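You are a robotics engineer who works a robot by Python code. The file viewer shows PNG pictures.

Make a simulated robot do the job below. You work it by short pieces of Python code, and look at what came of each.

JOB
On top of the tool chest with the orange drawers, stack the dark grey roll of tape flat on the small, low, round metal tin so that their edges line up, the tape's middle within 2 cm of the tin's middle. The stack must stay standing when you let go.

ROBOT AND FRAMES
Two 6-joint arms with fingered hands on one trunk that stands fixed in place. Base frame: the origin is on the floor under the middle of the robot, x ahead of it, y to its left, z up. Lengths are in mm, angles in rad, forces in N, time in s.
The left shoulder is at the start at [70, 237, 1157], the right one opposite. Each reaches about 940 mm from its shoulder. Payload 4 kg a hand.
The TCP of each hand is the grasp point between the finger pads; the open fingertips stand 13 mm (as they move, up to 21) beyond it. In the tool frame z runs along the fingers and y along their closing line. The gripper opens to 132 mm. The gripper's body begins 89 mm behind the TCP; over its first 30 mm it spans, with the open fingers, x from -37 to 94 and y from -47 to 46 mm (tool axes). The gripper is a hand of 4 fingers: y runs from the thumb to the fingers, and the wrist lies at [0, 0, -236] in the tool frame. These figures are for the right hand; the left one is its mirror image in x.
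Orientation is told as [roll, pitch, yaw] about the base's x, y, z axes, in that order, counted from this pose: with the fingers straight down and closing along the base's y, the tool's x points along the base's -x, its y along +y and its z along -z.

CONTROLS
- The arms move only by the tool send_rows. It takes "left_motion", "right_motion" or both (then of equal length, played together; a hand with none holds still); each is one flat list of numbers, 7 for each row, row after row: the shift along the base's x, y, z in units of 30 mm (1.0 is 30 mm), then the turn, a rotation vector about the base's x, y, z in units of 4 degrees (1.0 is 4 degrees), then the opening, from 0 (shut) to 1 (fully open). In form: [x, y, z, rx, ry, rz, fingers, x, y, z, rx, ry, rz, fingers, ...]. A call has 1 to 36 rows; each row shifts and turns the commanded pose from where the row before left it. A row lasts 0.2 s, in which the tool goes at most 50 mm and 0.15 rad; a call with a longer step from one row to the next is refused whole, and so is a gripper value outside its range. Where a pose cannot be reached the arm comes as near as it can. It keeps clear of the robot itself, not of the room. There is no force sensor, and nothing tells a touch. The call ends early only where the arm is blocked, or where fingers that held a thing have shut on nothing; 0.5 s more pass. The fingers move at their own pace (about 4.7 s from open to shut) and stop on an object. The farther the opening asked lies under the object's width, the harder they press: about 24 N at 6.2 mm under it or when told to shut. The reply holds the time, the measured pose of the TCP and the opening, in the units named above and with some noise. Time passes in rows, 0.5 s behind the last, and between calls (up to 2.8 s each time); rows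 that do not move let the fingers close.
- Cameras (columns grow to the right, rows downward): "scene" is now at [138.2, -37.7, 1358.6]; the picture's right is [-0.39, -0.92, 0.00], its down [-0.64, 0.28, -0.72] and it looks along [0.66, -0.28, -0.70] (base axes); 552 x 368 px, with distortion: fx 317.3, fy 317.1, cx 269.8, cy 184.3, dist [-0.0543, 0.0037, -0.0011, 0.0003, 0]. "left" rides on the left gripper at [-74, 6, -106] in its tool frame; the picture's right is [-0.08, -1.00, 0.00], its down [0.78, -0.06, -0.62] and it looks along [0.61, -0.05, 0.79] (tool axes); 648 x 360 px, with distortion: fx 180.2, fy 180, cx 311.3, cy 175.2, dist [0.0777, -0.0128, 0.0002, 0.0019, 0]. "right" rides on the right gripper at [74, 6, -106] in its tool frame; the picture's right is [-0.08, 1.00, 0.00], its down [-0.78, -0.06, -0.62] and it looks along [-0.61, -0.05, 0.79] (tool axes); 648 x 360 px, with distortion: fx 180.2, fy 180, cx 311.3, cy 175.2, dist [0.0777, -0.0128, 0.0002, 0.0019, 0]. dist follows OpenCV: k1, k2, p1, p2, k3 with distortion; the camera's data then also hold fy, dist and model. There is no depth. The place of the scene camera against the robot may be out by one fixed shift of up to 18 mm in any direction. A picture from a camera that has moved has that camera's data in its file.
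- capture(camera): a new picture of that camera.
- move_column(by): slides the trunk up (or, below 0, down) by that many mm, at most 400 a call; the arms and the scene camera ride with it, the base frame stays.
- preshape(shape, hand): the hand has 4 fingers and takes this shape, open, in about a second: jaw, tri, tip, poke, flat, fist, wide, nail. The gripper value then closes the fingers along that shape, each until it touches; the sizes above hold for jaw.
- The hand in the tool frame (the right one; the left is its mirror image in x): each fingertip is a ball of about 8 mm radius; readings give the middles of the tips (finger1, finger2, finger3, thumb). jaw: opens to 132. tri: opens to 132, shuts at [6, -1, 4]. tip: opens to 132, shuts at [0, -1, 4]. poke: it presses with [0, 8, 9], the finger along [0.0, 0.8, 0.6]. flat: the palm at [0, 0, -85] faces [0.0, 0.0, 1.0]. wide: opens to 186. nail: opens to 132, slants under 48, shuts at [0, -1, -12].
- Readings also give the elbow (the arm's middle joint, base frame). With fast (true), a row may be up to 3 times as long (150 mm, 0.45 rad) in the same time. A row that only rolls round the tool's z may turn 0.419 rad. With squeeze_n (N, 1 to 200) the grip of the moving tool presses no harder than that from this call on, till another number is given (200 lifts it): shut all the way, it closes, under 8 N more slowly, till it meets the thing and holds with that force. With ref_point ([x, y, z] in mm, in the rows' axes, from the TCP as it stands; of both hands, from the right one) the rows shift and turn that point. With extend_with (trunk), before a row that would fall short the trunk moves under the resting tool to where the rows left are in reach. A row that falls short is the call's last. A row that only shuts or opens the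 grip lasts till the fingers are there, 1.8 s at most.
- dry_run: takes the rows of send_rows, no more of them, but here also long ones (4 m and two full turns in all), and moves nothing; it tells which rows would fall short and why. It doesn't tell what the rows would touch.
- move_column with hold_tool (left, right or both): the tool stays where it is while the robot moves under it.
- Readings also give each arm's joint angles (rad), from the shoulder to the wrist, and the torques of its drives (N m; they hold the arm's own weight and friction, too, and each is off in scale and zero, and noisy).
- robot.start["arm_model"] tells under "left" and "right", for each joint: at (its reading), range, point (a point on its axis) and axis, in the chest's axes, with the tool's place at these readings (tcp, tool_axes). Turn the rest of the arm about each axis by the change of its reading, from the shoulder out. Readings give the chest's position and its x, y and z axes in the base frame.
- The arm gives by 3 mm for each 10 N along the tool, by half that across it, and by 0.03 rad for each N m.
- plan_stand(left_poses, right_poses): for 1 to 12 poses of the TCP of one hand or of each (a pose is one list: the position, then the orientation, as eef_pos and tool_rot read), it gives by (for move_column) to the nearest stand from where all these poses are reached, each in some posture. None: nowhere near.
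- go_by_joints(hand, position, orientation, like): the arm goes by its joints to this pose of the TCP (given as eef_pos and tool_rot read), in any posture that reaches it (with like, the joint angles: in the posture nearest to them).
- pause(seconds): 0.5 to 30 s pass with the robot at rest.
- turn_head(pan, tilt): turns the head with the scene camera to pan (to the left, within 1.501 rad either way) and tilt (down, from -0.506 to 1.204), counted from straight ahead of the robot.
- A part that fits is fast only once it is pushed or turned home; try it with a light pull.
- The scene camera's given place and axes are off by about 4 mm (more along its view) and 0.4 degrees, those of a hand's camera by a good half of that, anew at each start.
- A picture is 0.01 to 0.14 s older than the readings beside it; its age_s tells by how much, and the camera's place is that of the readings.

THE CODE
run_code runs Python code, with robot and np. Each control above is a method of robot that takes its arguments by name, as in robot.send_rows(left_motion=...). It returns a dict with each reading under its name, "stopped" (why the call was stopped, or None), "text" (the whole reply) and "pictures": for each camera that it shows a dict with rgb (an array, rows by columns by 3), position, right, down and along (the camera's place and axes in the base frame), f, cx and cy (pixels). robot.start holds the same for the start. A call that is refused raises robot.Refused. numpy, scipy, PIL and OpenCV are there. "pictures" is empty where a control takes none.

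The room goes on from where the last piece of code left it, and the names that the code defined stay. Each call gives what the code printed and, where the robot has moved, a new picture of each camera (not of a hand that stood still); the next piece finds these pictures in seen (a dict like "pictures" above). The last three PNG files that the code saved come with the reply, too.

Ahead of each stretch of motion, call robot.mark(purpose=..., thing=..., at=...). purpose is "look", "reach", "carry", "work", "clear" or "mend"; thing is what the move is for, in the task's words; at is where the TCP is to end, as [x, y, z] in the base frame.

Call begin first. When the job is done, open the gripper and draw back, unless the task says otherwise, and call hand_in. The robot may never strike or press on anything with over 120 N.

Request:
begin()

```text
The code runs in /workdir/runs/start0.
time_s: 0.0
left_eef_pos: [434.8, 370.2, 1022.5]
left_tool_rot: [-0.001, -0.002, 0.002]
left_opening: 132.1
left_shape: jaw
left_fingertips: [[-23.4, 74.5, 5.1], [-0.4, 74.2, 5.3], [22.9, 74.0, 5.0], [-0.6, -76.6, 3.8]]
left_joint angles: [-0.176, 2.461, 0.0, 2.105, -0.827, 1.0, -1.182]
left_joint torques: [12.88, 13.93, 0.45, -3.47, -0.01, -0.05, -0.03]
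left_elbow: [150.5, 462.6, 1426.2]
right_eef_pos: [386.3, -505.2, 1103.6]
right_tool_rot: [0.0, 0.0, -0.001]
right_opening: 131.8
right_shape: jaw
right_fingertips: [[23.1, 73.6, 5.0], [0.2, 74.0, 5.0], [-23.0, 74.1, 4.7], [-0.2, -74.1, 3.9]]
right_joint angles: [0.433, 1.695, 0.0, 1.922, -1.302, 1.934, 1.944]
right_joint torques: [6.35, 11.19, -0.21, -0.93, 0.12, -0.02, 0.14]
right_elbow: [79.7, -591.7, 1213.1]
trunk travel left (down, up): [-640.0, 300.0]
chest position: [0.0, -0.5, 1156.7]
chest axes: [[1.0, 0.0001, -0.0003], [-0.0001, 1.0, 0.0], [0.0003, 0.0, 1.0]]
head pan, tilt: [-0.405, 0.773]
at 0 s; pictures: scene, right, left
```

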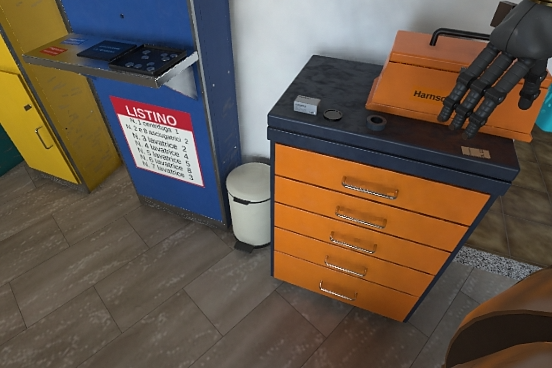

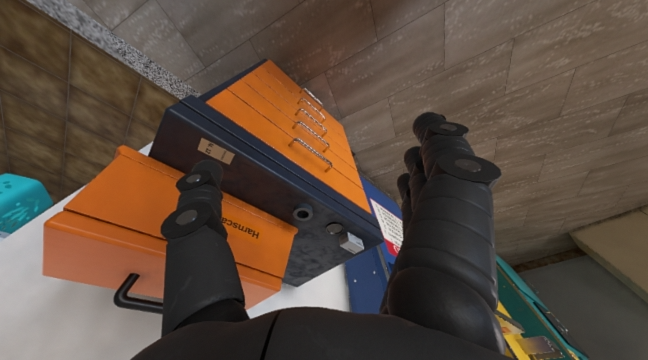

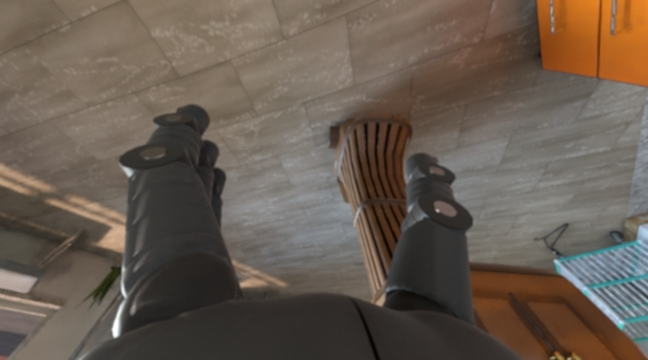

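```python
import cv2
from PIL import Image
S=robot.start
print(S.keys())
P=S['pictures']
for k,v in P.items():
    print(k,{a:(b if a!='rgb' else b.shape) for a,b in v.items()})
print(S['arm_model'])
def zoom(p,box,s,name):
    im=Image.fromarray(p['rgb']).crop(box); im=im.resize((im.width*s,im.height*s),Image.BICUBIC); im.save(name)
zoom(P['scene'],(280,70,420,150),8,'a.png')
zoom(P['right'],(270,180,390,270),8,'b.png')
```

```text
dict_keys(['stopped', 'text', 'time_s', 'left_eef_pos', 'left_tool_rot', 'left_opening', 'left_shape', 'left_fingertips', 'left_joint angles', 'left_joint torques', 'left_elbow', 'right_eef_pos', 'right_tool_rot', 'right_opening', 'right_shape', 'right_fingertips', 'right_joint angles', 'right_joint torques', 'right_elbow', 'trunk travel left (down, up)', 'chest position', 'chest axes', 'head pan, tilt', 'pictures', 'arm_model'])
scene {'position': array([ 138.2,  -37.7, 1358.6]), 'right': array([-3.944e-01, -9.189e-01,  1.000e-04]), 'down': array([-0.6419,  0.2754, -0.7156]), 'along': array([ 0.6576, -0.2823, -0.6985]), 'f': 317.3, 'cx': 269.8, 'cy': 184.3, 'fy': 317.1, 'dist': array([-0.0543,  0.0037, -0.0011,  0.0003,  0.    ]), 'model': 'radial', 'age_s': 0.126, 'rgb': (368, 552, 3)}
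right {'position': array([ 310.7, -500.7, 1207.9]), 'right': array([7.71e-02, 9.97e-01, 5.00e-04]), 'down': array([ 0.7856, -0.061 ,  0.6157]), 'along': array([ 0.614, -0.047, -0.788]), 'f': 180.2, 'cx': 311.3, 'cy': 175.2, 'fy': 180.0, 'dist': array([ 0.0777, -0.0128,  0.0002,  0.0019,  0.    ]), 'model': 'radial', 'age_s': 0.108, 'rgb': (360, 648, 3)}
left {'position': array([ 508.7,  375.7, 1128.9]), 'right': array([ 7.71e-02, -9.97e-01,  7.00e-04]), 'down': array([-0.7846, -0.0603,  0.617 ]), 'along': array([-0.6152, -0.0481, -0.787 ]), 'f': 180.2, 'cx': 311.3, 'cy': 175.2, 'fy': 180.0, 'dist': array([ 0.0777, -0.0128,  0.0002,  0.0019,  0.    ]), 'model': 'radial', 'age_s': 0.105, 'rgb': (360, 648, 3)}
{'left': {'at': [-0.17663, 2.46074, 0.0, 2.10399, -0.82746, 1.00007, -1.18089], 'range': [[-1.15192, 2.96706], [-0.40143, 2.56563], [0.0, 0.0], [0.03491, 2.51327], [-2.86234, 2.86234], [-2.00713, 2.00713], [-3.00197, 3.00197]], 'point': [[69.7, 163.8, 0.3], [69.7, 236.7, 0.3], [84.4, 304.4, 82.5], [149.3, 462.3, 268.9], [253.8, 444.3, 227.7], [434.6, 370.0, 102.3], [434.6, 370.0, 47.3]], 'axis': [[0.0, -1.0, 0.0], [0.9845, 0.0, -0.1754], [0.0, 0.0, 0.0], [-0.1104, 0.777, -0.6197], [-0.7785, 0.32, 0.5399], [0.3801, 0.9249, 0.0], [-0.0003, 0.0002, 1.0]], 'slides': [False, False, False, False, False, False, False], 'tcp': [434.7, 369.9, -134.0], 'tool_axes': [[-1.0, 0.0, -0.0003], [0.0, 1.0, -0.0002], [0.0003, -0.0002, -1.0]]}, 'right': {'at': [0.43214, 1.69454, 0.0, 1.92196, -1.30114, 1.9333, 1.9443], 'range': [[-1.15192, 2.96706], [-0.40143, 2.56563], [0.0, 0.0], [0.03491, 2.51327], [-2.86234, 2.86234], [-2.00713, 2.00713], [-3.00197, 3.00197]], 'point': [[69.7, -163.7, 0.3], [69.7, -236.7, 0.3], [64.1, -343.4, 12.3], [79.6, -592.4, 53.5], [182.9, -584.2, 100.1], [385.1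, -504.9, 182.6], [385.1, -504.9, 127.6]], 'axis': [[0.0, -1.0, 0.0], [-0.908, 0.0, -0.4191], [0.0, 0.0, 0.0], [-0.4159, 0.1234, 0.901], [0.8704, 0.3413, 0.3549], [-0.365, 0.931, -0.0004], [0.0005, -0.0002, -1.0]], 'slides': [False, False, False, False, False, False, False], 'tcp': [385.2, -504.9, -53.8], 'tool_axes': [[-1.0, -0.0001, -0.0005], [-0.0001, 1.0, -0.0002], [0.0005, -0.0002, -1.0]]}}
at 0 s; pictures: a.png, b.png
```

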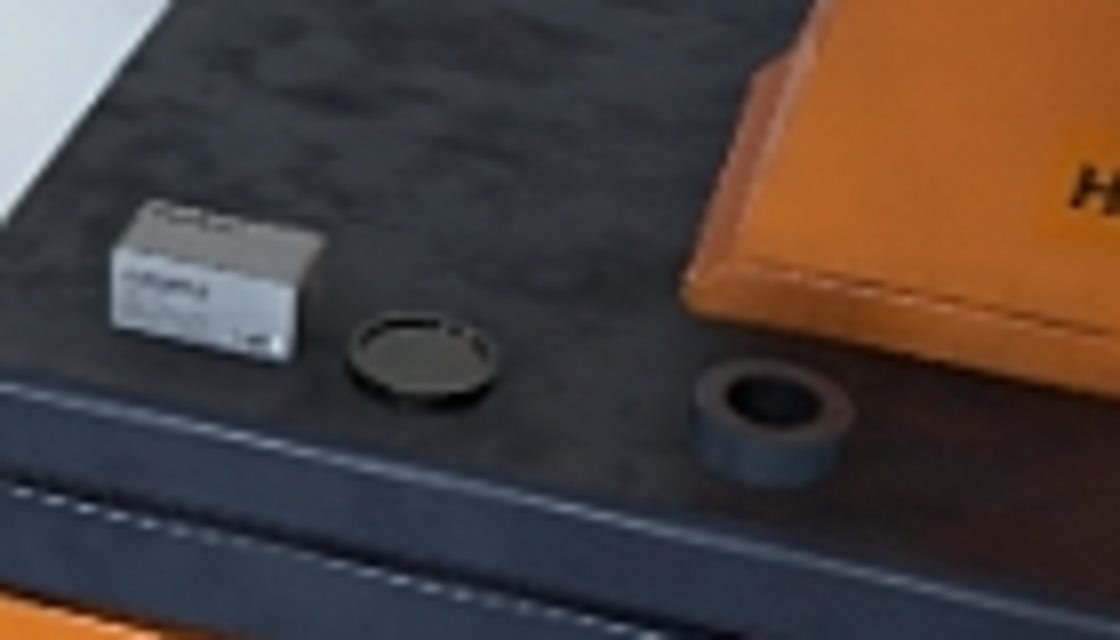

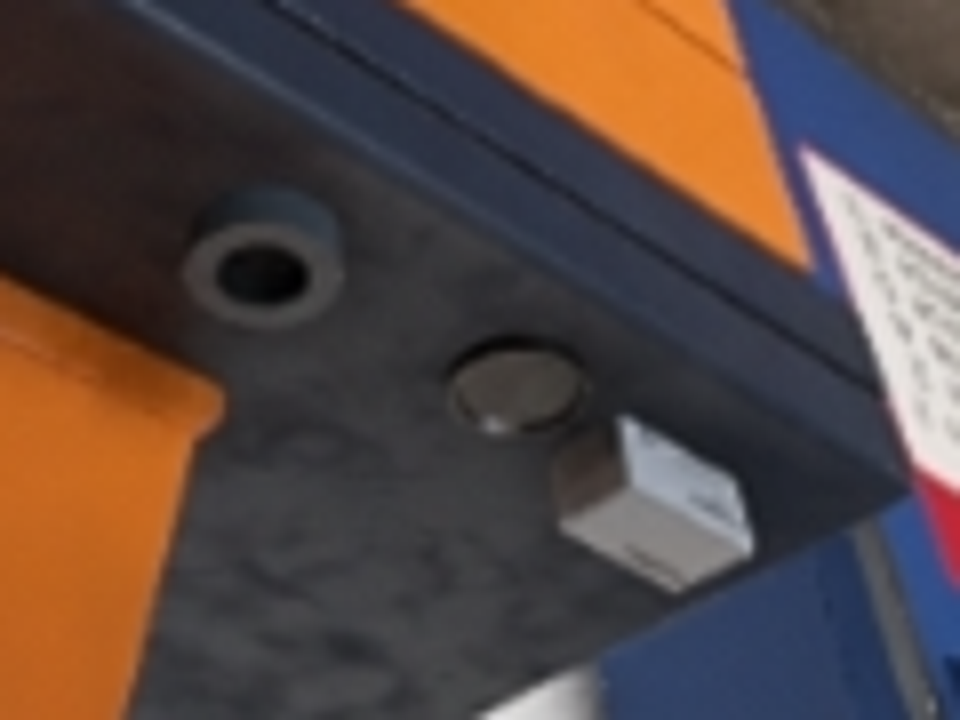

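```python
def K(p): return np.array([[p['f'],0,p['cx']],[0,p['fy'],p['cy']],[0,0,1]])
def Rc(p): return np.array([p['right'],p['down'],p['along']])
def ray(p,uv):
    n=cv2.undistortPointsIter(np.array([[uv]],float),K(p),np.array(p['dist'],float),None,None,(3,100,1e-9))[0,0]
    d=Rc(p).T@np.array([n[0],n[1],1]); return np.array(p['position'],float),d/np.linalg.norm(d)
def proj(p,X):
    X=np.atleast_2d(X).astype(float); c=(X-p['position'])@Rc(p).T
    return cv2.projectPoints(c,np.zeros(3),np.zeros(3),K(p),np.array(p['dist'],float))[0][:,0]
def tri(*obs):
    A=np.zeros((3,3));b=np.zeros(3);rs=[]
    for p,uv in obs:
        o,d=ray(p,uv);M=np.eye(3)-np.outer(d,d);A+=M;b+=M@o;rs.append((o,M))
    X=np.linalg.solve(A,b);return X.round(1),[round(np.linalg.norm(M@(X-o)),1) for o,M in rs]
def onz(p,uv,z):
    o,d=ray(p,uv);return o+d*(z-o[2])/d[2]
def unz(u,v,box,s): return (box[0]+(u+.5)/s-.5,box[1]+(v+.5)/s-.5)
A=lambda u,v:(P['scene'],unz(u,v,(280,70),8)); B=lambda u,v:(P['right'],unz(u,v,(270,180),8))
for n,a,b in [('tape',(775,402),(263,274)),('tin',(424,354),(518,389)),('box front top right',(298,288),(631,482)),('box front top left',(113,250),(752,545)),('box front bot right',(290,360),(620,417)),('box back top right',(326,238),(558,523)),('toolbox corner',(685,296),(222,415))]:
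    print(n,tri(A(*a),B(*b)))
zoom(P['scene'],(250,0,552,200),4,'a.png')
zoom(P['right'],(100,60,400,320),4,'b.png')
```

```text
tape (array([ 651.7, -548.2,  923.3]), [np.float64(2.3), np.float64(2.3)])
tin (array([ 731. , -470.8,  912.4]), [np.float64(3.3), np.float64(3.3)])
box front top right (array([ 756. , -435.5,  931.7]), [np.float64(2.8), np.float64(2.8)])
box front top left (array([ 801.2, -391.4,  930.2]), [np.float64(4.0), np.float64(4.0)])
box front bot right (array([ 755.4, -435. ,  906.3]), [np.float64(2.0), np.float64(2.0)])
box back top right (array([ 779.7, -459.4,  931.8]), [np.float64(3.2), np.float64(3.2)])
toolbox corner (array([ 728.7, -570.8,  915.5]), [np.float64(0.6), np.float64(0.6)])
at 0 s; pictures: a.png, b.png
```

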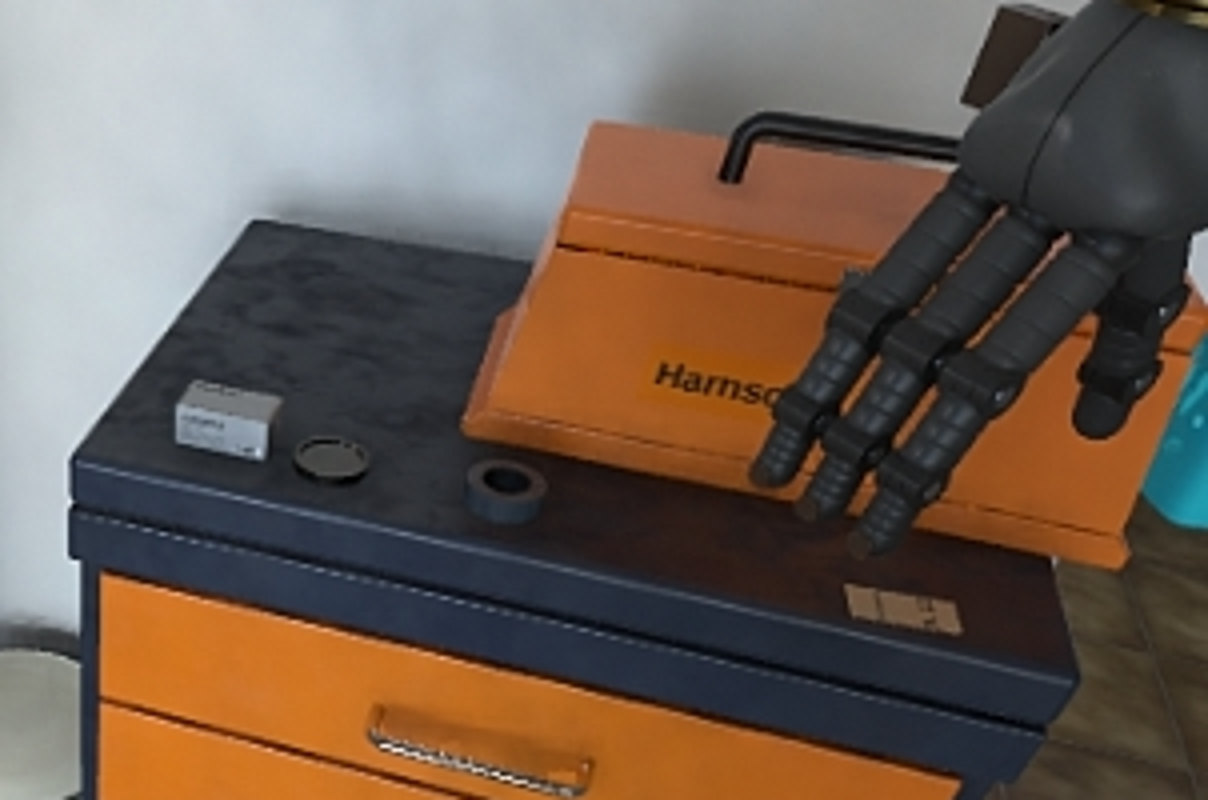

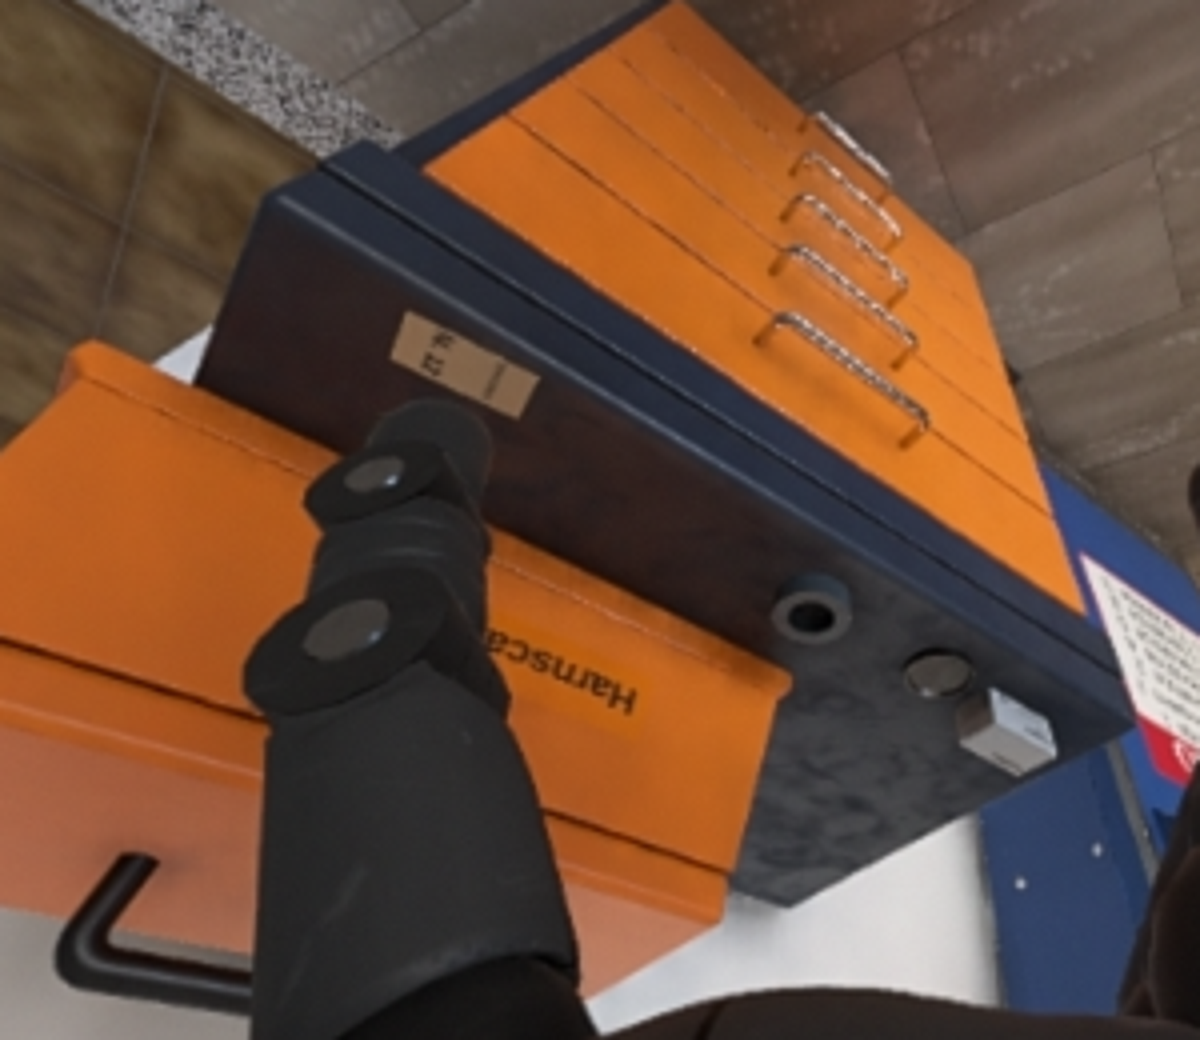

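```python
A4=lambda u,v:(P['scene'],unz(u,v,(250,0),4)); B4=lambda u,v:(P['right'],unz(u,v,(100,60),4))
for n,a,b in [('chest FL',(75,455),(1135,727)),('chest FR',(1076,685),(272,197)),('chest BL',(250,221),(790,908)),('label BL',(845,583),(519,419)),('label FL',(852,614),(540,377)),('label FR',(962,636),(406,311)),('label BR',(955,602),(389,357)),('tb seam L',(558,245),(727,872)),('tb top front L',(568,208),(722,920)),('tb base R',(1128,562),(90,342)),('drawer TL',(101,573),(1084,612))]:
    print(n,tri(A4(*a),B4(*b)))
def avg(cam,n=8):
    ps=[robot.capture(camera=cam)['pictures'][cam] for i in range(n)]
    p=dict(ps[0]); p['rgb']=np.mean([q['rgb'] for q in ps],0).round().astype(np.uint8)
    for k in('position','right','down','along'): p[k]=np.mean([q[k] for q in ps],0)
    return p
sc0=avg('scene'); r0=avg('right')
print(r0['position'],r0['along'],sc0['position'],sc0['along'])
def zoomg(p,box,s,name,g=0.6,pts=None):
    a=(255*(p['rgb']/255.)**g).astype(np.uint8)
    im=Image.fromarray(a).crop(box); im=np.array(im.resize((im.width*s,im.height*s),Image.BICUBIC))
    if pts is not None:
        for X in pts:
            for u,v in proj(p,X):
                cv2.circle(im,(int(round((u-box[0]+.5)*s-.5)),int(round((v-box[1]+.5)*s-.5))),1,(0,255,0),-1)
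    Image.fromarray(im).save(name)
zoomg(sc0,(315,95,395,140),14,'a.png'); zoomg(r0,(285,195,355,245),14,'b.png')
print(np.linalg.norm(onz(*A(694,398),923)-onz(*A(856,408),923)),np.linalg.norm(onz(*A(348,352),912)-onz(*A(502,358),912)))
```

```text
chest FL (array([ 818.1, -325.7,  900.4]), [np.float64(2.3), np.float64(2.3)])
chest FR (array([ 388.8, -736.3,  909. ]), [np.float64(4.9), np.float64(4.9)])
chest BL (array([1112.7, -620.3,  902.1]), [np.float64(3.2), np.float64(3.2)])
label BL (array([ 495.2, -671.5,  920.8]), [np.float64(0.8), np.float64(0.8)])
label FL (array([ 474. , -654.9,  919. ]), [np.float64(1.0), np.float64(1.0)])
label FR (array([ 437.5, -701. ,  917.2]), [np.float64(2.6), np.float64(2.6)])
label BR (array([ 455.7, -713.1,  924.1]), [np.float64(2.1), np.float64(2.1)])
tb seam L (array([ 707.6, -594. , 1042.2]), [np.float64(4.5), np.float64(4.5)])
tb top front L (array([ 706.8, -593.4, 1064.4]), [np.float64(5.0), np.float64(5.0)])
tb base R (array([ 427.2, -802.5,  948. ]), [np.float64(5.0), np.float64(5.0)])
drawer TL (array([ 801.6, -339.4,  807.4]), [np.float64(4.0), np.float64(4.0)])
[ 310.7 -500.7 1207.9] [ 0.614 -0.047 -0.788] [ 138.2  -37.7 1358.6] [ 0.6576 -0.2823 -0.6985]
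50.35697953543056 50.31178865286677
at 0 s; pictures: a.png, b.png
```

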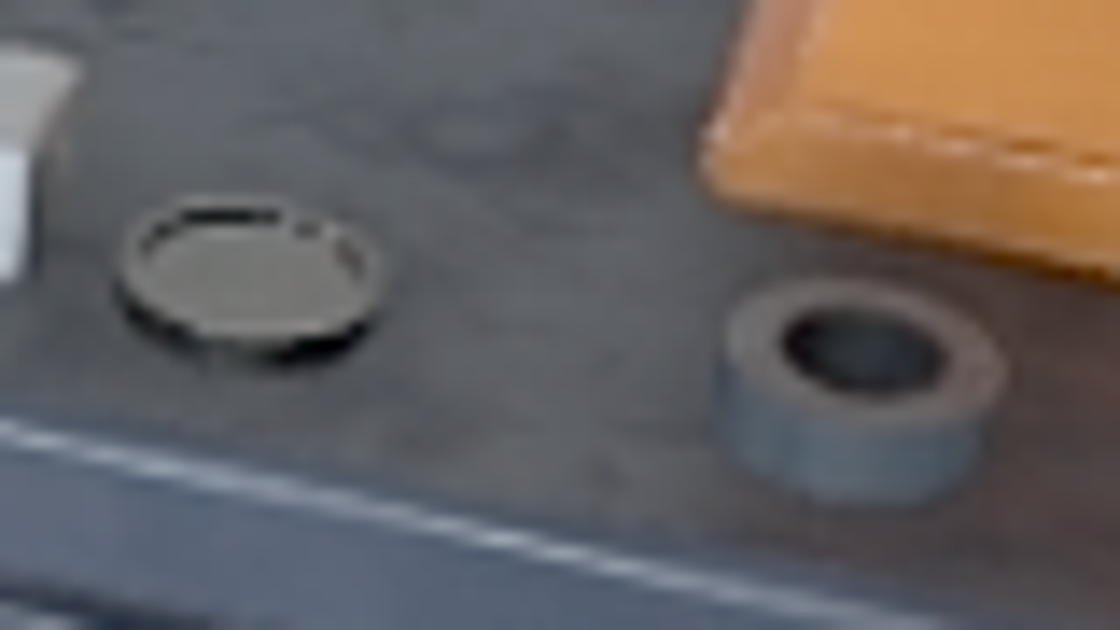

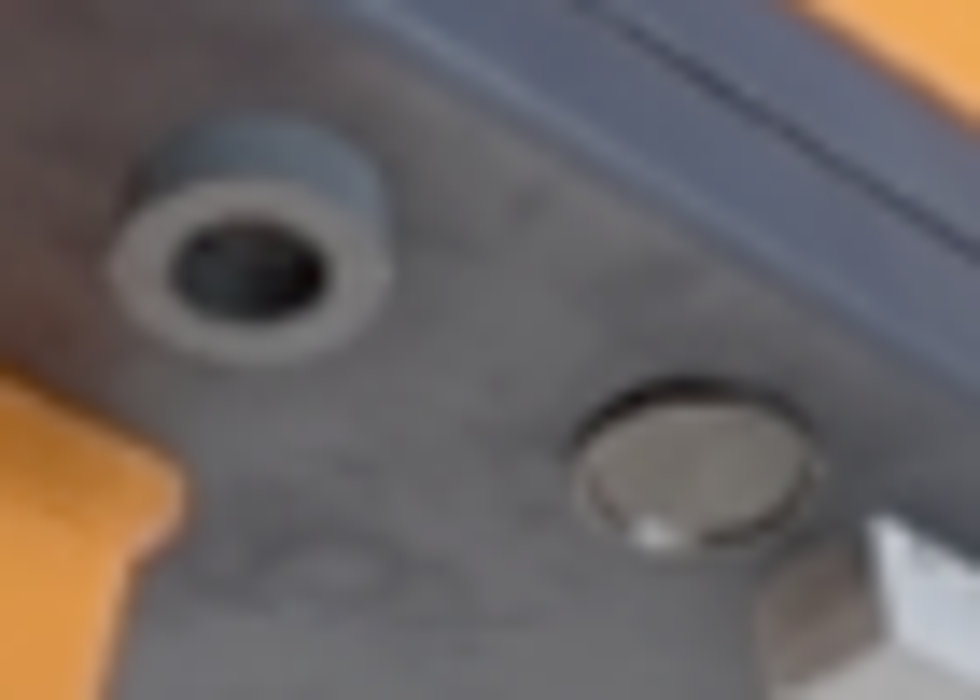

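```python
from scipy.spatial.transform import Rotation as Rot
def row(d,yaw,o): return [d[0]/30,d[1]/30,d[2]/30,0,0,yaw/4,o]
p0=np.array(S['right_eef_pos'])
W=[(p0,0),(np.array([640,-536,1000]),-45),(np.array([652,-548,926]),-45),(np.array([650,-545,975]),-45),(np.array([731,-471,975]),40),(np.array([731,-471,934]),40),(np.array([720,-460,1050]),40)]
rows=[]
for (a,ya),(b,yb) in zip(W[:-1],W[1:]): rows+=row(b-a,yb-ya,0.56)
r=robot.dry_run(right_motion=rows); print(r['text'])
```

```text
right hand would fall short: row 1, 2, 3, 4, 5, 6 (row 1: joint 2 at its end (1 is at the shoulder); short by 24.0 mm and 0.07 rad; another posture of the arm reaches the last pose; with extend_with the robot looks for a place from which the rows are in reach)
right fingertips at the last pose, as now bent (base frame): [[654.0, -418.0, 1045.0], [672.0, -403.0, 1045.0], [689.0, -388.0, 1045.0], [767.0, -517.0, 1046.0]]
at 0 s; pictures: scene
```

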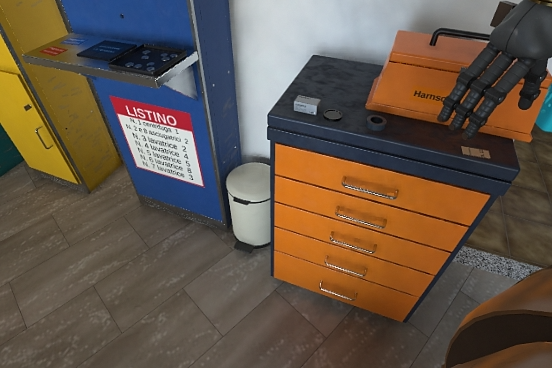

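```python
from scipy.optimize import least_squares
M=S['arm_model']['right']; q0=np.array(M['at']); rng=np.array(M['range']); idx=[0,1,3,4,5,6]
chest=np.array(S['chest position'])
def fk(q,dz=0,full=False):
    R=np.eye(3);t=np.zeros(3);pts=[]
    for i in range(7):
        p=np.array(M['point'][i]);pts.append(R@p+t+chest+[0,0,dz])
        if i==2: continue
        a=np.array(M['axis'][i]);a=a/np.linalg.norm(a)
        Ri=cv2.Rodrigues(a*(q[i]-q0[i]))[0]
        t=t+R@(p-Ri@p);R=R@Ri
    out=(R@np.array(M['tcp'])+t+chest+[0,0,dz],R@np.array(M['tool_axes']).T)
    return out+(np.array(pts),) if full else out
R0=np.diag([-1.,1,-1])
def ik(p,R,qs,dz=0):
    def f(x):
        q=np.zeros(7);q[idx]=x;a,b=fk(q,dz)
        return np.r_[a-p,200*cv2.Rodrigues(b@R.T)[0].ravel()]
    s=least_squares(f,np.clip(np.array(qs)[idx],rng[idx,0]+1e-4,rng[idx,1]-1e-4),bounds=(rng[idx,0],rng[idx,1]),max_nfev=80)
    q=np.zeros(7);q[idx]=s.x;return q,np.linalg.norm(s.fun)
def ori(yaw,tilt=0,az=0):
    # fingers lean by tilt toward azimuth az (base)
    a=np.radians(az); ax=np.array([np.sin(a),-np.cos(a),0])
    return Rot.from_rotvec(ax*np.radians(tilt)).as_matrix()@Rot.from_euler('z',yaw,degrees=True).as_matrix()@R0
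np.set_printoptions(precision=2,suppress=True,linewidth=150)
print(ori(0,20,0)[:,2])
for dz in(0,-100,100):
  for name,p in(('tape',[652,-548,926]),('tin',[731,-471,934]),('tinup',[725,-468,990])):
    for tilt in(0,10,20,30):
        q,e=ik(np.array(p),ori(-45,tilt,-45),q0,dz);print(dz,name,tilt,q,round(e,1),fk(q,dz,True)[2][3])
```

```text
[ 0.34  0.   -0.94]
0 tape 0 [ 1.09  0.55  0.    0.88 -2.86  2.01  1.98] 2.5 [ 355.24 -423.81 1042.57]
0 tape 10 [ 0.93  0.57  0.    1.15 -2.85  1.98  2.05] 0.0 [ 331.36 -429.44 1001.98]
0 tape 20 [ 0.8   0.59  0.    1.36 -2.86  1.9   2.11] 0.7 [ 305.47 -435.76  971.43]
0 tape 30 [ 0.67  0.63  0.    1.54 -2.86  1.79  2.18] 6.6 [ 273.64 -447.26  947.87]
0 tin 0 [ 1.2   0.41  0.    0.73 -2.86  1.89  2.07] 29.0 [ 387.1  -380.52 1066.65]
0 tin 10 [ 1.06  0.42  0.    0.99 -2.86  1.87  2.1 ] 30.7 [ 370.32 -383.74 1024.31]
0 tin 20 [ 0.93  0.44  0.    1.21 -2.86  1.81  2.13] 36.7 [ 348.77 -389.81  988.84]
0 tin 30 [ 0.81  0.47  0.    1.38 -2.86  1.72  2.15] 45.5 [ 324.01 -398.32  959.98]
0 tinup 0 [ 1.26  0.42  0.    0.78 -2.86  1.99  2.09] 31.2 [ 391.35 -382.2  1086.52]
0 tinup 10 [ 1.13  0.43  0.    1.03 -2.86  1.97  2.11] 33.0 [ 378.11 -385.64 1046.1 ]
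0 tinup 20 [ 1.01  0.45  0.    1.24 -2.86  1.92  2.13] 38.5 [ 359.95 -391.82 1011.05]
0 tinup 30 [ 0.89  0.47  0.    1.42 -2.86  1.83  2.14] 46.2 [ 337.88 -400.5   981.33]
-100 tape 0 [-0.87  2.57  0.    0.92 -0.33  1.25  1.99] 15.3 [ 319.16 -432.49 1227.54]
-100 tape 10 [-0.75  2.57  0.    1.14 -0.52  1.03  2.14] 7.8 [ 297.34 -432.49 1255.73]
-100 tape 20 [-0.66  2.57  0.    1.33 -0.77  0.84  2.37] 2.0 [ 279.34 -432.49 1274.63]
-100 tape 30 [-0.6   2.56  0.    1.51 -1.12  0.7   2.69] 0.0 [ 263.87 -435.58 1285.9 ]
-100 tin 0 [ 1.35  0.42  0.    0.73 -2.86  2.01  2.08] 39.0 [ 395.65 -383.78 1015.55]
-100 tin 10 [ 1.22  0.43  0.    0.99 -2.86  2.    2.1 ] 39.4 [ 386.24 -386.86  974.19]
-100 tin 20 [ 1.1   0.45  0.    1.2  -2.86  1.95  2.11] 43.6 [ 371.76 -392.57  938.38]
-100 tin 30 [ 0.99  0.47  0.    1.38 -2.86  1.87  2.12] 49.9 [ 352.88 -400.72  906.94]
-100 tinup 0 [ 1.48  0.42  0.    0.62 -2.86  2.01  2.07] 48.2 [ 398.   -384.37 1060.05]
-100 tinup 10 [ 1.33  0.43  0.    0.92 -2.86  2.01  2.08] 48.1 [ 393.45 -387.04 1010.28]
-100 tinup 20 [ 1.19  0.45  0.    1.19 -2.86  2.01  2.1 ] 48.8 [ 381.26 -392.92  966.81]
-100 tinup 30 [ 1.08  0.47  0.    1.38 -2.86  1.95  2.1 ] 53.8 [ 366.25 -400.69  935.42]
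100 tape 0 [ 0.95  0.53  0.    0.82 -2.83  1.83  1.99] 0.0 [ 339.84 -418.62 1103.51]
100 tape 10 [ 0.78  0.55  0.    1.11 -2.82  1.79  2.08] 0.0 [ 307.63 -424.39 1062.57]
100 tape 20 [ 0.65  0.56  0.    1.31 -2.86  1.7   2.15] 0.1 [ 277.49 -428.11 1033.78]
100 tape 30 [ 0.51  0.6   0.    1.48 -2.86  1.58  2.22] 9.6 [ 241.18 -439.94 1014.22]
100 tin 0 [ 1.1   0.39  0.    0.64 -2.86  1.7   2.05] 25.1 [ 378.44 -375.01 1133.95]
100 tin 10 [ 0.94  0.4   0.    0.92 -2.86  1.69  2.1 ] 27.3 [ 354.6  -377.84 1088.17]
100 tin 20 [ 0.8   0.42  0.    1.13 -2.86  1.63  2.13] 35.1 [ 327.16 -383.64 1052.75]
100 tin 30 [ 0.68  0.45  0.    1.3  -2.86  1.53  2.15] 45.9 [ 298.5  -391.59 1026.21]
100 tinup 0 [ 1.13  0.4   0.    0.74 -2.86  1.84  2.07] 24.0 [ 381.05 -377.95 1144.29]
100 tinup 10 [ 0.98  0.41  0.    1.   -2.86  1.82  2.11] 26.9 [ 360.16 -381.4  1101.14]
100 tinup 20 [ 0.85  0.43  0.    1.22 -2.86  1.76  2.14] 34.2 [ 335.4  -387.75 1066.77]
100 tinup 30 [ 0.74  0.46  0.    1.38 -2.86  1.66  2.17] 44.2 [ 308.32 -396.47 1039.88]
at 0 s; pictures: none, as the robot has not moved
```

```python
qup=np.array([-0.3,2.3,0,1.3,-0.9,1.3,1.9])
rng_true=rng.copy()
rng=rng_true.copy(); rng[1,1]=3.1
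for dz in (0,):
  for name,p in(('tape',[652,-548,926]),('tin',[731,-471,934])):
    for tilt in(15,25,35,45):
      for az in(-45,-20,0,20,45,70):
        q,e=ik(np.array(p),ori(az,tilt,az),qup,dz);print(dz,name,tilt,az,q,round(e,1),fk(q,dz,True)[2][3], 'OK' if q[1]<2.56 and e<1 else '')
rng=rng_true.copy()
```

```text
0 tape 15 -45 [-0.88  2.57  0.    1.26 -0.65  0.76  2.29] 0.0 [ 320.47 -432.46 1325.64] 
0 tape 15 -20 [-0.85  2.5   0.    1.28 -0.55  0.71  1.75] 0.0 [ 306.47 -450.44 1324.09] OK
0 tape 15 0 [-0.86  2.47  0.    1.24 -0.41  0.74  1.26] 0.0 [ 302.19 -460.04 1317.44] OK
0 tape 15 20 [-0.89  2.46  0.    1.15 -0.27  0.83  0.79] 0.0 [ 305.86 -463.6  1306.74] OK
0 tape 15 45 [-0.98  2.47  0.    1.   -0.11  1.01  0.25] 0.0 [ 320.95 -459.73 1286.64] OK
0 tape 15 70 [-1.12  2.51  0.    0.78 -0.01  1.23 -0.22] 0.0 [ 343.31 -448.92 1255.8 ] OK
0 tape 25 -45 [-0.81  2.55  0.    1.45 -1.04  0.59  2.66] 0.0 [ 305.81 -437.23 1340.55] OK
0 tape 25 -20 [-0.75  2.43  0.    1.47 -0.89  0.49  2.02] 0.0 [ 278.27 -470.98 1333.91] OK
0 tape 25 0 [-0.75  2.37  0.    1.41 -0.56  0.51  1.34] 0.0 [ 267.78 -487.88 1322.46] OK
0 tape 25 20 [-0.81  2.35  0.    1.28 -0.23  0.65  0.7 ] 0.0 [ 273.25 -492.15 1308.72] OK
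0 tape 25 45 [-0.95  2.39  0.    1.04  0.03  0.95  0.1 ] 0.0 [ 300.96 -482.28 1283.11] OK
0 tape 25 70 [-1.15  2.46  0.    0.73  0.16  1.29 -0.33] 3.5 [ 335.67 -464.38 1241.26] 
0 tape 35 -45 [-0.78  2.54  0.    1.55 -1.42  0.53  3.  ] 9.8 [ 300.48 -439.23 1345.08] 
0 tape 35 -20 [-0.69  2.35  0.    1.62 -1.53  0.35  2.58] 0.0 [ 254.63 -492.08 1331.04] OK
0 tape 35 0 [-0.68  2.25  0.    1.54 -0.82  0.3   1.5 ] 0.0 [ 234.71 -516.41 1312.77] OK
0 tape 35 20 [-0.74  2.23  0.    1.38 -0.14  0.5   0.53] 0.0 [ 241.85 -519.52 1298.81] OK
0 tape 35 45 [-0.95  2.31  0.    1.06  0.21  0.94 -0.07] 0.0 [ 284.52 -501.42 1273.14] OK
0 tape 35 70 [-1.15  2.4   0.    0.75  0.3   1.31 -0.42] 12.7 [ 323.06 -480.26 1235.64] 
0 tape 45 -45 [-0.78  2.54  0.    1.54 -1.48  0.52  3.  ] 41.0 [ 300.92 -439.43 1344.32] 
0 tape 45 -20 [-0.65  2.27  0.    1.7  -2.06  0.33  3.  ] 12.6 [ 234.04 -512.63 1320.04] 
0 tape 45 0 [-0.62  2.12  0.    1.64 -1.48  0.14  2.04] 0.0 [ 204.56 -542.74 1290.82] OK
0 tape 45 20 [-0.7   2.12  0.    1.45  0.08  0.39  0.24] 0.0 [ 213.98 -543.04 1279.85] OK
0 tape 45 45 [-0.97  2.25  0.    1.06  0.41  0.96 -0.25] 0.0 [ 273.54 -515.83 1258.32] OK
0 tape 45 70 [-1.15  2.34  0.    0.78  0.44  1.32 -0.5 ] 23.7 [ 310.69 -494.15 1230.13] 
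0 tin 15 -45 [-1.06  2.8   0.    0.98 -0.37  0.87  2.25] 0.0 [ 379.75 -356.27 1295.36] 
0 tin 15 -20 [-1.03  2.75  0.    1.03 -0.27  0.8   1.72] 0.0 [ 369.7  -373.18 1301.78] 
0 tin 15 0 [-1.03  2.72  0.    1.   -0.15  0.83  1.26] 0.0 [ 366.48 -384.62 1297.14] 
0 tin 15 20 [-1.07  2.7   0.    0.92 -0.03  0.92  0.82] 0.0 [ 368.8  -391.79 1283.85] 
0 tin 15 45 [-1.15  2.69  0.    0.76  0.07  1.09  0.33] 2.9 [ 376.55 -394.66 1259.47] 
0 tin 15 70 [-1.15  2.68  0.    0.75  0.09  1.15 -0.1 ] 19.4 [ 375.78 -396.36 1259.13] 
0 tin 25 -45 [-0.98  2.82  0.    1.2  -0.66  0.64  2.53] 0.0 [ 368.4  -351.77 1321.63] 
0 tin 25 -20 [-0.93  2.72  0.    1.27 -0.48  0.51  1.9 ] 0.0 [ 350.33 -383.03 1328.56] 
0 tin 25 0 [-0.93  2.66  0.    1.23 -0.19  0.53  1.26] 0.0 [ 342.75 -404.02 1321.51] 
0 tin 25 20 [-0.98  2.62  0.    1.11  0.06  0.69  0.69] 0.0 [ 345.03 -415.92 1304.32] 
0 tin 25 45 [-1.12  2.62  0.    0.84  0.23  1.01  0.18] 0.0 [ 362.83 -416.31 1263.98] 
0 tin 25 70 [-1.15  2.62  0.    0.77  0.24  1.15 -0.21] 23.1 [ 366.49 -415.42 1254.99] 
0 tin 35 -45 [-0.94  2.84  0.    1.37 -1.11  0.51  2.98] 0.0 [ 363.35 -345.03 1334.75] 
0 tin 35 -20 [-0.87  2.69  0.    1.44 -1.01  0.27  2.4 ] 0.0 [ 336.93 -392.68 1341.02] 
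0 tin 35 0 [-0.87  2.59  0.    1.4  -0.19  0.26  1.21] 0.0 [ 323.03 -424.41 1330.85] 
0 tin 35 20 [-0.92  2.54  0.    1.25  0.26  0.5   0.44] 0.0 [ 323.89 -440.3  1310.59] OK
0 tin 35 45 [-1.1   2.55  0.    0.92  0.42  0.95 -0.  ] 0.0 [ 348.63 -437.35 1264.65] OK
0 tin 35 70 [-1.15  2.56  0.    0.8   0.4   1.16 -0.32] 29.3 [ 356.73 -432.89 1250.64] 
0 tin 45 -45 [-0.95  2.85  0.    1.34 -1.17  0.51  3.  ] 29.8 [ 367.32 -340.1  1331.03] 
0 tin 45 -20 [-0.86  2.67  0.    1.51 -1.65  0.2   3.  ] 15.4 [ 331.91 -399.7  1342.17] 
0 tin 45 0 [-0.84  2.53  0.    1.52 -1.59 -0.03  2.54] 0.0 [ 308.74 -444.03 1328.85] OK
0 tin 45 20 [-0.9   2.46  0.    1.35  0.67  0.39 -0.02] 0.0 [ 306.9  -462.83 1306.27] OK
0 tin 45 45 [-1.11  2.49  0.    0.96  0.63  0.94 -0.2 ] 0.0 [ 338.21 -454.94 1256.71] OK
0 tin 45 70 [-1.15  2.51  0.    0.83  0.55  1.18 -0.42] 37.6 [ 346.95 -448.42 1246.29]
at 0 s; pictures: none, as the robot has not moved
```

```python
qlo=np.array([1.0,0.5,0,0.9,-2.7,1.8,1.5]); qfl=np.array([1.0,0.5,0,0.9,0.3,-1.8,-1.5])
rng=rng_true.copy(); rng[4]=[-3.6,3.6]; rng[5]=[-2.5,2.5]
for dz in (0,100):
  for name,p in(('tape',[652,-548,926]),('tin',[731,-471,934])):
    for tilt,az in[(0,0)]+[(t,a) for t in(8,15) for a in(-45,0,30,60,90)]:
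        q,e=ik(np.array(p),ori(0,tilt,az),qlo,dz);print(dz,name,tilt,az,q,round(e,1),fk(q,dz,True)[2][3], 'OK' if (q>=rng_true[:,0]).all() and (q<=rng_true[:,1]).all() and e<1 else '')
rng=rng_true.copy()
```

```text
0 tape 0 0 [ 1.09  0.54  0.    0.88 -2.87  2.02  1.2 ] 0.0 [ 355.99 -422.76 1042.72] 
0 tape 8 -45 [ 0.96  0.56  0.    1.11 -2.85  1.99  1.25] 0.0 [ 336.33 -428.18 1009.07] OK
0 tape 8 0 [ 0.96  0.61  0.    1.09 -2.7   1.97  1.28] 0.0 [ 328.14 -441.81 1012.79] OK
0 tape 8 30 [ 1.    0.62  0.    1.01 -2.66  1.97  1.26] 0.0 [ 332.53 -443.97 1024.27] OK
0 tape 8 60 [ 1.07  0.6   0.    0.88 -2.68  1.99  1.23] 0.0 [ 343.85 -439.96 1042.19] OK
0 tape 8 90 [ 1.16  0.57  0.    0.73 -2.77  2.    1.18] 0.0 [ 358.19 -431.59 1065.15] OK
0 tape 15 -45 [ 0.87  0.58  0.    1.26 -2.85  1.94  1.3 ] 0.0 [ 318.87 -432.37  985.9 ] OK
0 tape 15 0 [ 0.85  0.67  0.    1.24 -2.57  1.88  1.35] 0.0 [ 300.6  -459.96  994.17] OK
0 tape 15 30 [ 0.91  0.68  0.    1.1  -2.48  1.9   1.32] 0.0 [ 309.26 -463.   1011.82] OK
0 tape 15 60 [ 1.05  0.65  0.    0.87 -2.52  1.95  1.24] 0.0 [ 332.82 -453.81 1041.69] OK
0 tape 15 90 [ 1.25  0.59  0.    0.54 -2.71  1.96  1.13] 0.0 [ 361.78 -437.18 1092.58] OK
0 tin 0 0 [ 1.44  0.34  0.    0.3  -3.1   1.74  1.24] 0.0 [ 408.35 -357.91 1143.09] 
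0 tin 8 -45 [ 1.19  0.34  0.    0.77 -3.08  1.86  1.28] 0.0 [ 394.63 -357.98 1060.65] 
0 tin 8 0 [ 1.18  0.39  0.    0.79 -2.94  1.85  1.29] 0.0 [ 388.49 -371.95 1058.7 ] 
0 tin 8 30 [ 1.23  0.4   0.    0.68 -2.89  1.84  1.28] 0.0 [ 391.3  -376.64 1075.88] 
0 tin 8 60 [ 1.35  0.4   0.    0.45 -2.91  1.79  1.24] 0.0 [ 399.17 -375.56 1115.09] 
0 tin 8 90 [ 1.49  0.39  0.    0.18 -2.98  1.7   1.21] 6.7 [ 403.33 -371.76 1162.76] 
0 tin 15 -45 [ 1.08  0.34  0.    0.98 -3.11  1.85  1.3 ] 0.0 [ 382.14 -356.19 1024.05] 
0 tin 15 0 [ 1.05  0.42  0.    1.   -2.84  1.83  1.34] 0.0 [ 368.97 -384.53 1022.16] OK
0 tin 15 30 [ 1.12  0.45  0.    0.85 -2.73  1.83  1.32] 0.0 [ 374.16 -393.34 1045.76] OK
0 tin 15 60 [ 1.3   0.44  0.    0.51 -2.76  1.8   1.24] 0.0 [ 390.48 -390.35 1101.35] OK
0 tin 15 90 [ 1.48  0.42  0.    0.18 -2.86  1.72  1.19] 13.8 [ 398.23 -383.87 1160.18] 
100 tape 0 0 [ 0.95  0.53  0.    0.82 -2.83  1.83  1.21] 0.0 [ 339.87 -418.62 1103.54] OK
100 tape 8 -45 [ 0.81  0.55  0.    1.06 -2.82  1.8   1.28] 0.0 [ 313.86 -423.39 1069.46] OK
100 tape 8 0 [ 0.81  0.59  0.    1.04 -2.68  1.78  1.28] 0.0 [ 306.41 -436.71 1073.66] OK
100 tape 8 30 [ 0.85  0.6   0.    0.95 -2.63  1.78  1.25] 0.0 [ 313.19 -438.96 1085.36] OK
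100 tape 8 60 [ 0.93  0.59  0.    0.82 -2.65  1.8   1.21] 0.0 [ 328.14 -435.2  1103.84] OK
100 tape 8 90 [ 1.03  0.56  0.    0.65 -2.73  1.81  1.16] 0.0 [ 347.06 -427.09 1128.7 ] OK
100 tape 15 -45 [ 0.71  0.56  0.    1.22 -2.84  1.75  1.33] 0.0 [ 292.45 -426.48 1047.22] OK
100 tape 15 0 [ 0.69  0.65  0.    1.19 -2.56  1.68  1.34] 0.0 [ 276.   -453.33 1056.55] OK
100 tape 15 30 [ 0.77  0.66  0.    1.04 -2.46  1.71  1.29] 0.0 [ 288.59 -456.67 1074.32] OK
100 tape 15 60 [ 0.91  0.63  0.    0.8  -2.5   1.77  1.19] 0.0 [ 318.38 -448.13 1104.95] OK
100 tape 15 90 [ 1.17  0.57  0.    0.4  -2.7   1.75  1.07] 0.0 [ 358.82 -431.69 1167.37] OK
100 tin 0 0 [ 1.35  0.34  0.    0.18 -3.07  1.53  1.24] 2.6 [ 406.35 -356.21 1212.76] 
100 tin 8 -45 [ 1.06  0.34  0.    0.71 -3.05  1.68  1.3 ] 0.0 [ 380.8  -355.66 1120.48] 
100 tin 8 0 [ 1.05  0.38  0.    0.73 -2.91  1.67  1.29] 0.0 [ 374.31 -369.35 1118.45] 
100 tin 8 30 [ 1.11  0.39  0.    0.61 -2.86  1.66  1.26] 0.0 [ 380.3  -373.95 1137.52] 
100 tin 8 60 [ 1.28  0.39  0.    0.28 -2.9   1.57  1.2 ] 0.0 [ 396.98 -372.44 1193.34] 
100 tin 8 90 [ 1.34  0.38  0.    0.18 -2.93  1.55  1.19] 10.2 [ 400.79 -370.66 1212.07] 
100 tin 15 -45 [ 0.94  0.33  0.    0.93 -3.08  1.67  1.33] 0.0 [ 362.42 -353.46 1083.07] 
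100 tin 15 0 [ 0.91  0.41  0.    0.95 -2.82  1.64  1.33] 0.0 [ 348.85 -381.13 1081.47] OK
100 tin 15 30 [ 0.99  0.44  0.    0.79 -2.71  1.64  1.29] 0.0 [ 358.6  -389.87 1106.41] OK
100 tin 15 60 [ 1.22  0.43  0.    0.38 -2.74  1.59  1.18] 0.0 [ 386.33 -386.71 1174.28] OK
100 tin 15 90 [ 1.33  0.42  0.    0.18 -2.81  1.57  1.16] 17.8 [ 395.51 -382.4  1209.94]
at 0 s; pictures: none, as the robot has not moved
```

```python
dz=90
hov=np.array([625,-528,1005.]); Rh=ori(-20,11,-20)
qh,e=ik(hov,Rh,qlo,dz);print(qh,e)
for p,y in(([652,-548,930],-20),([652,-548,960],-20),([690,-510,970],10),([731,-471,965],38),([731,-471,937],38),([715,-480,1030],38)):
    print(p,*ik(np.array(p),ori(y,11,y),qlo,dz))
nrm=np.array([.61,-.79])
for s in np.linspace(0,1,11):
    q=q0+(qh-q0)*s;p,R=fk(q,dz)
    pts=np.array([[x,y,z] for x in(-15,15) for y in(-85,) for z in(13,-60)]+[[x,y,-100] for x in(-40,94) for y in(-47,47)])@R.T+p
    print(round(s,1),p,R[:,2],'gap to toolbox face',(-(pts[:,:2]-[707,-593])@nrm).min().round(),'low',pts[:,2].min().round())
def rpy(R): return Rot.from_matrix(R@R0.T).as_euler('xyz')
print(rpy(Rh))
def circ(c,r,n=48):
    a=np.linspace(0,2*np.pi,n,endpoint=False);return np.c_[c[0]+r*np.cos(a),c[1]+r*np.sin(a),np.full(n,c[2])]
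for p,box,uv1,uv2,nm in((sc0,(315,95,395,140),(864,351),(252,270),'a.png'),(r0,(285,195,355,245),(250,271),(698,478),'b.png')):
    c=onz(p,unz(*uv1,box,14),923);d=onz(p,unz(*uv2,box,14),911);print(c,d)
    zoomg(p,box,14,nm,pts=[circ(c,24.5),circ(c-[0,0,20],24.5),circ(d,24.5),circ(d-[0,0,7],24.5)])
```

```text
[ 0.77  0.65  0.    1.37 -2.63  1.99  1.75] 5.332385353339566e-13
[652, -548, 930] [ 0.76  0.6   0.    1.15 -2.71  1.78  1.66] 2.7847474288855413e-13
[652, -548, 960] [ 0.81  0.6   0.    1.17 -2.71  1.84  1.66] 2.5674102722942312e-12
[690, -510, 970] [ 0.94  0.52  0.    1.01 -2.72  1.82  1.13] 1.1238908509115178e-11
[731, -471, 965] [ 1.13  0.42  0.    0.69 -2.8   1.74  0.61] 5.209785393794664e-13
[731, -471, 937] [ 1.1   0.42  0.    0.66 -2.79  1.68  0.6 ] 5.916359593780433e-12
[715, -480, 1030] [ 1.16  0.46  0.    0.82 -2.77  1.9   0.63] 3.144422563750443e-12
0.0 [ 385.2 -505.4 1192.9] [ 0. -0. -1.] gap to toolbox face 189.0 low 1180.0
0.1 [ 413.   -526.07 1181.3 ] [ 0.08 -0.   -1.  ] gap to toolbox face 157.0 low 1167.0
0.2 [ 439.84 -544.32 1167.55] [ 0.14 -0.   -0.99] gap to toolbox face 127.0 low 1152.0
0.3 [ 465.8  -559.47 1151.5 ] [ 0.19 -0.01 -0.98] gap to toolbox face 101.0 low 1135.0
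0.4 [ 490.94 -570.75 1133.2 ] [ 0.22 -0.01 -0.98] gap to toolbox face 79.0 low 1115.0
0.5 [ 515.36 -577.5  1112.95] [ 0.24 -0.02 -0.97] gap to toolbox face 61.0 low 1094.0
0.6 [ 539.07 -579.09 1091.24] [ 0.25 -0.03 -0.97] gap to toolbox face 48.0 low 1072.0
0.7 [ 562.04 -575.09 1068.75] [ 0.25 -0.04 -0.97] gap to toolbox face 39.0 low 1049.0
0.8 [ 584.16 -565.24 1046.29] [ 0.23 -0.04 -0.97] gap to toolbox face 35.0 low 1028.0
0.9 [ 605.23 -549.49 1024.74] [ 0.21 -0.05 -0.98] gap to toolbox face 36.0 low 1007.0
1.0 [ 625. -528. 1005.] [ 0.18 -0.07 -0.98] gap to toolbox face 41.0 low 989.0
[ 0.   -0.19 -0.35]
[ 656.49 -550.76  923.  ] [ 738.38 -474.78  911.  ]
[ 648.7  -548.14  923.  ] [ 729.31 -470.58  911.  ]
at 0 s; pictures: a.png, b.png
```

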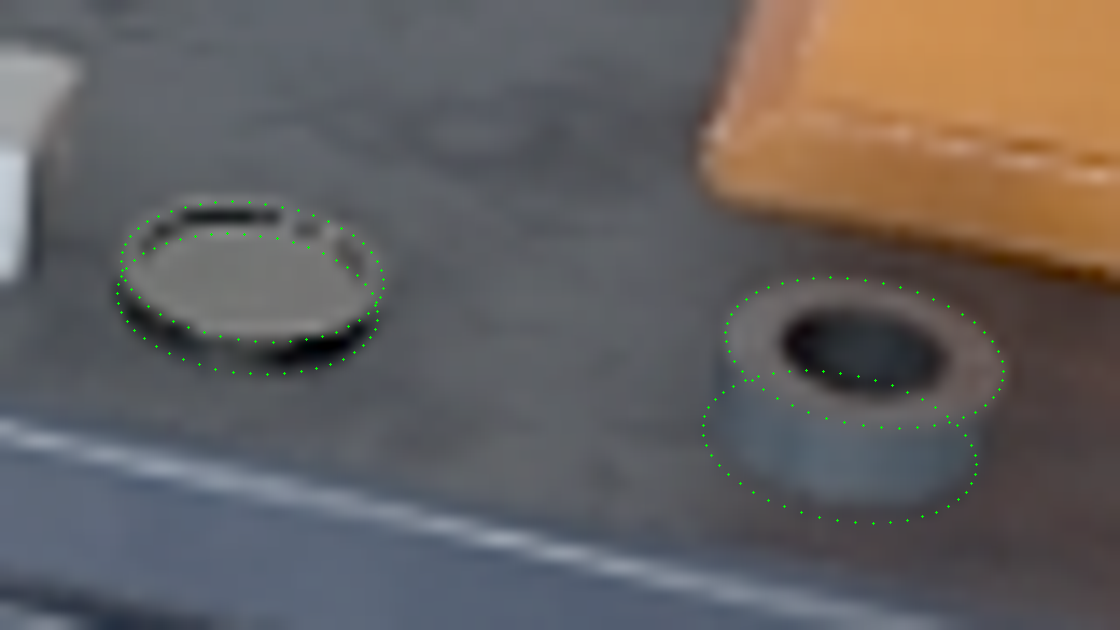

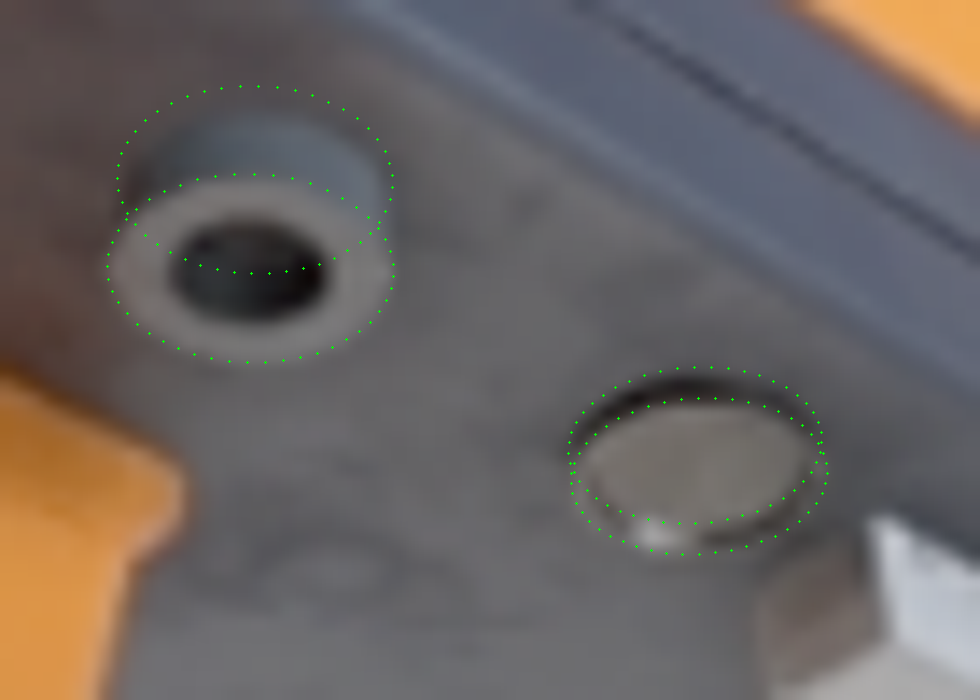

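```python
dz=100
hov=np.array([620,-524,995.]); Rh=ori(-20,13,-20)
qh,e=ik(hov,Rh,qlo,dz);print(qh,e)
robot.mark(purpose='reach',thing='dark grey roll of tape',at=hov.tolist())
r=robot.move_column(by=dz);print(r['stopped'],r['right_eef_pos'],r['chest position'],r['right_joint angles'])
r1=avg('right',4); sc1=avg('scene',4)
r=robot.preshape(shape='tip',hand='right');print(r['stopped'],r['right_fingertips'])
r=robot.go_by_joints(hand='right',position=hov.tolist(),orientation=rpy(Rh).tolist(),like=qh.tolist());print(r['text'])
```

```text
[ 0.69  0.66  0.    1.43 -2.6   1.93  1.79] 2.2737367544323206e-13
None [386.3, -504.6, 1201.1] [0.9, 0.3, 1256.6] [0.431, 1.698, 0.0, 1.922, -1.3, 1.932, 1.943]
None [[23.0, 100.6, -10.9], [0.2, 74.0, 5.0], [-22.9, 101.4, -11.0], [0.3, -76.6, 4.0]]
time_s: 6.2
left_eef_pos: [436.0, 368.5, 1121.6]
left_tool_rot: [-0.001, -0.002, 0.002]
left_opening: 132.1
left_shape: jaw
left_fingertips: [[-23.4, 74.5, 5.1], [-0.4, 74.2, 5.3], [22.9, 74.0, 5.0], [-0.6, -76.6, 3.8]]
left_joint angles: [-0.178, 2.463, 0.0, 2.103, -0.826, 1.0, -1.183]
left_joint torques: [12.63, 14.02, 0.27, -3.51, -0.03, -0.06, -0.04]
left_elbow: [149.3, 461.4, 1524.1]
right_eef_pos: [621.1, -525.8, 994.2]
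right_tool_rot: [-0.002, -0.229, -0.344]
right_opening: 131.8
right_shape: tip
right_fingertips: [[23.9, 102.5, -11.9], [0.2, 74.0, 5.0], [-23.1, 102.8, -12.3], [0.3, -76.6, 4.0]]
right_joint angles: [0.688, 0.667, 0.0, 1.44, -2.594, 1.929, 1.791]
right_joint torques: [14.46, 7.99, -0.24, 5.93, 0.19, -0.24, 0.17]
right_elbow: [274.3, -458.2, 1060.9]
trunk travel left (down, up): [-740.0, 200.0]
chest position: [0.7, 0.7, 1256.8]
chest axes: [[1.0, 0.0, -0.0002], [0.0, 1.0, 0.0001], [0.0002, -0.0001, 1.0]]
head pan, tilt: [-0.405, 0.773]
at 6 s; pictures: scene, right, left
```

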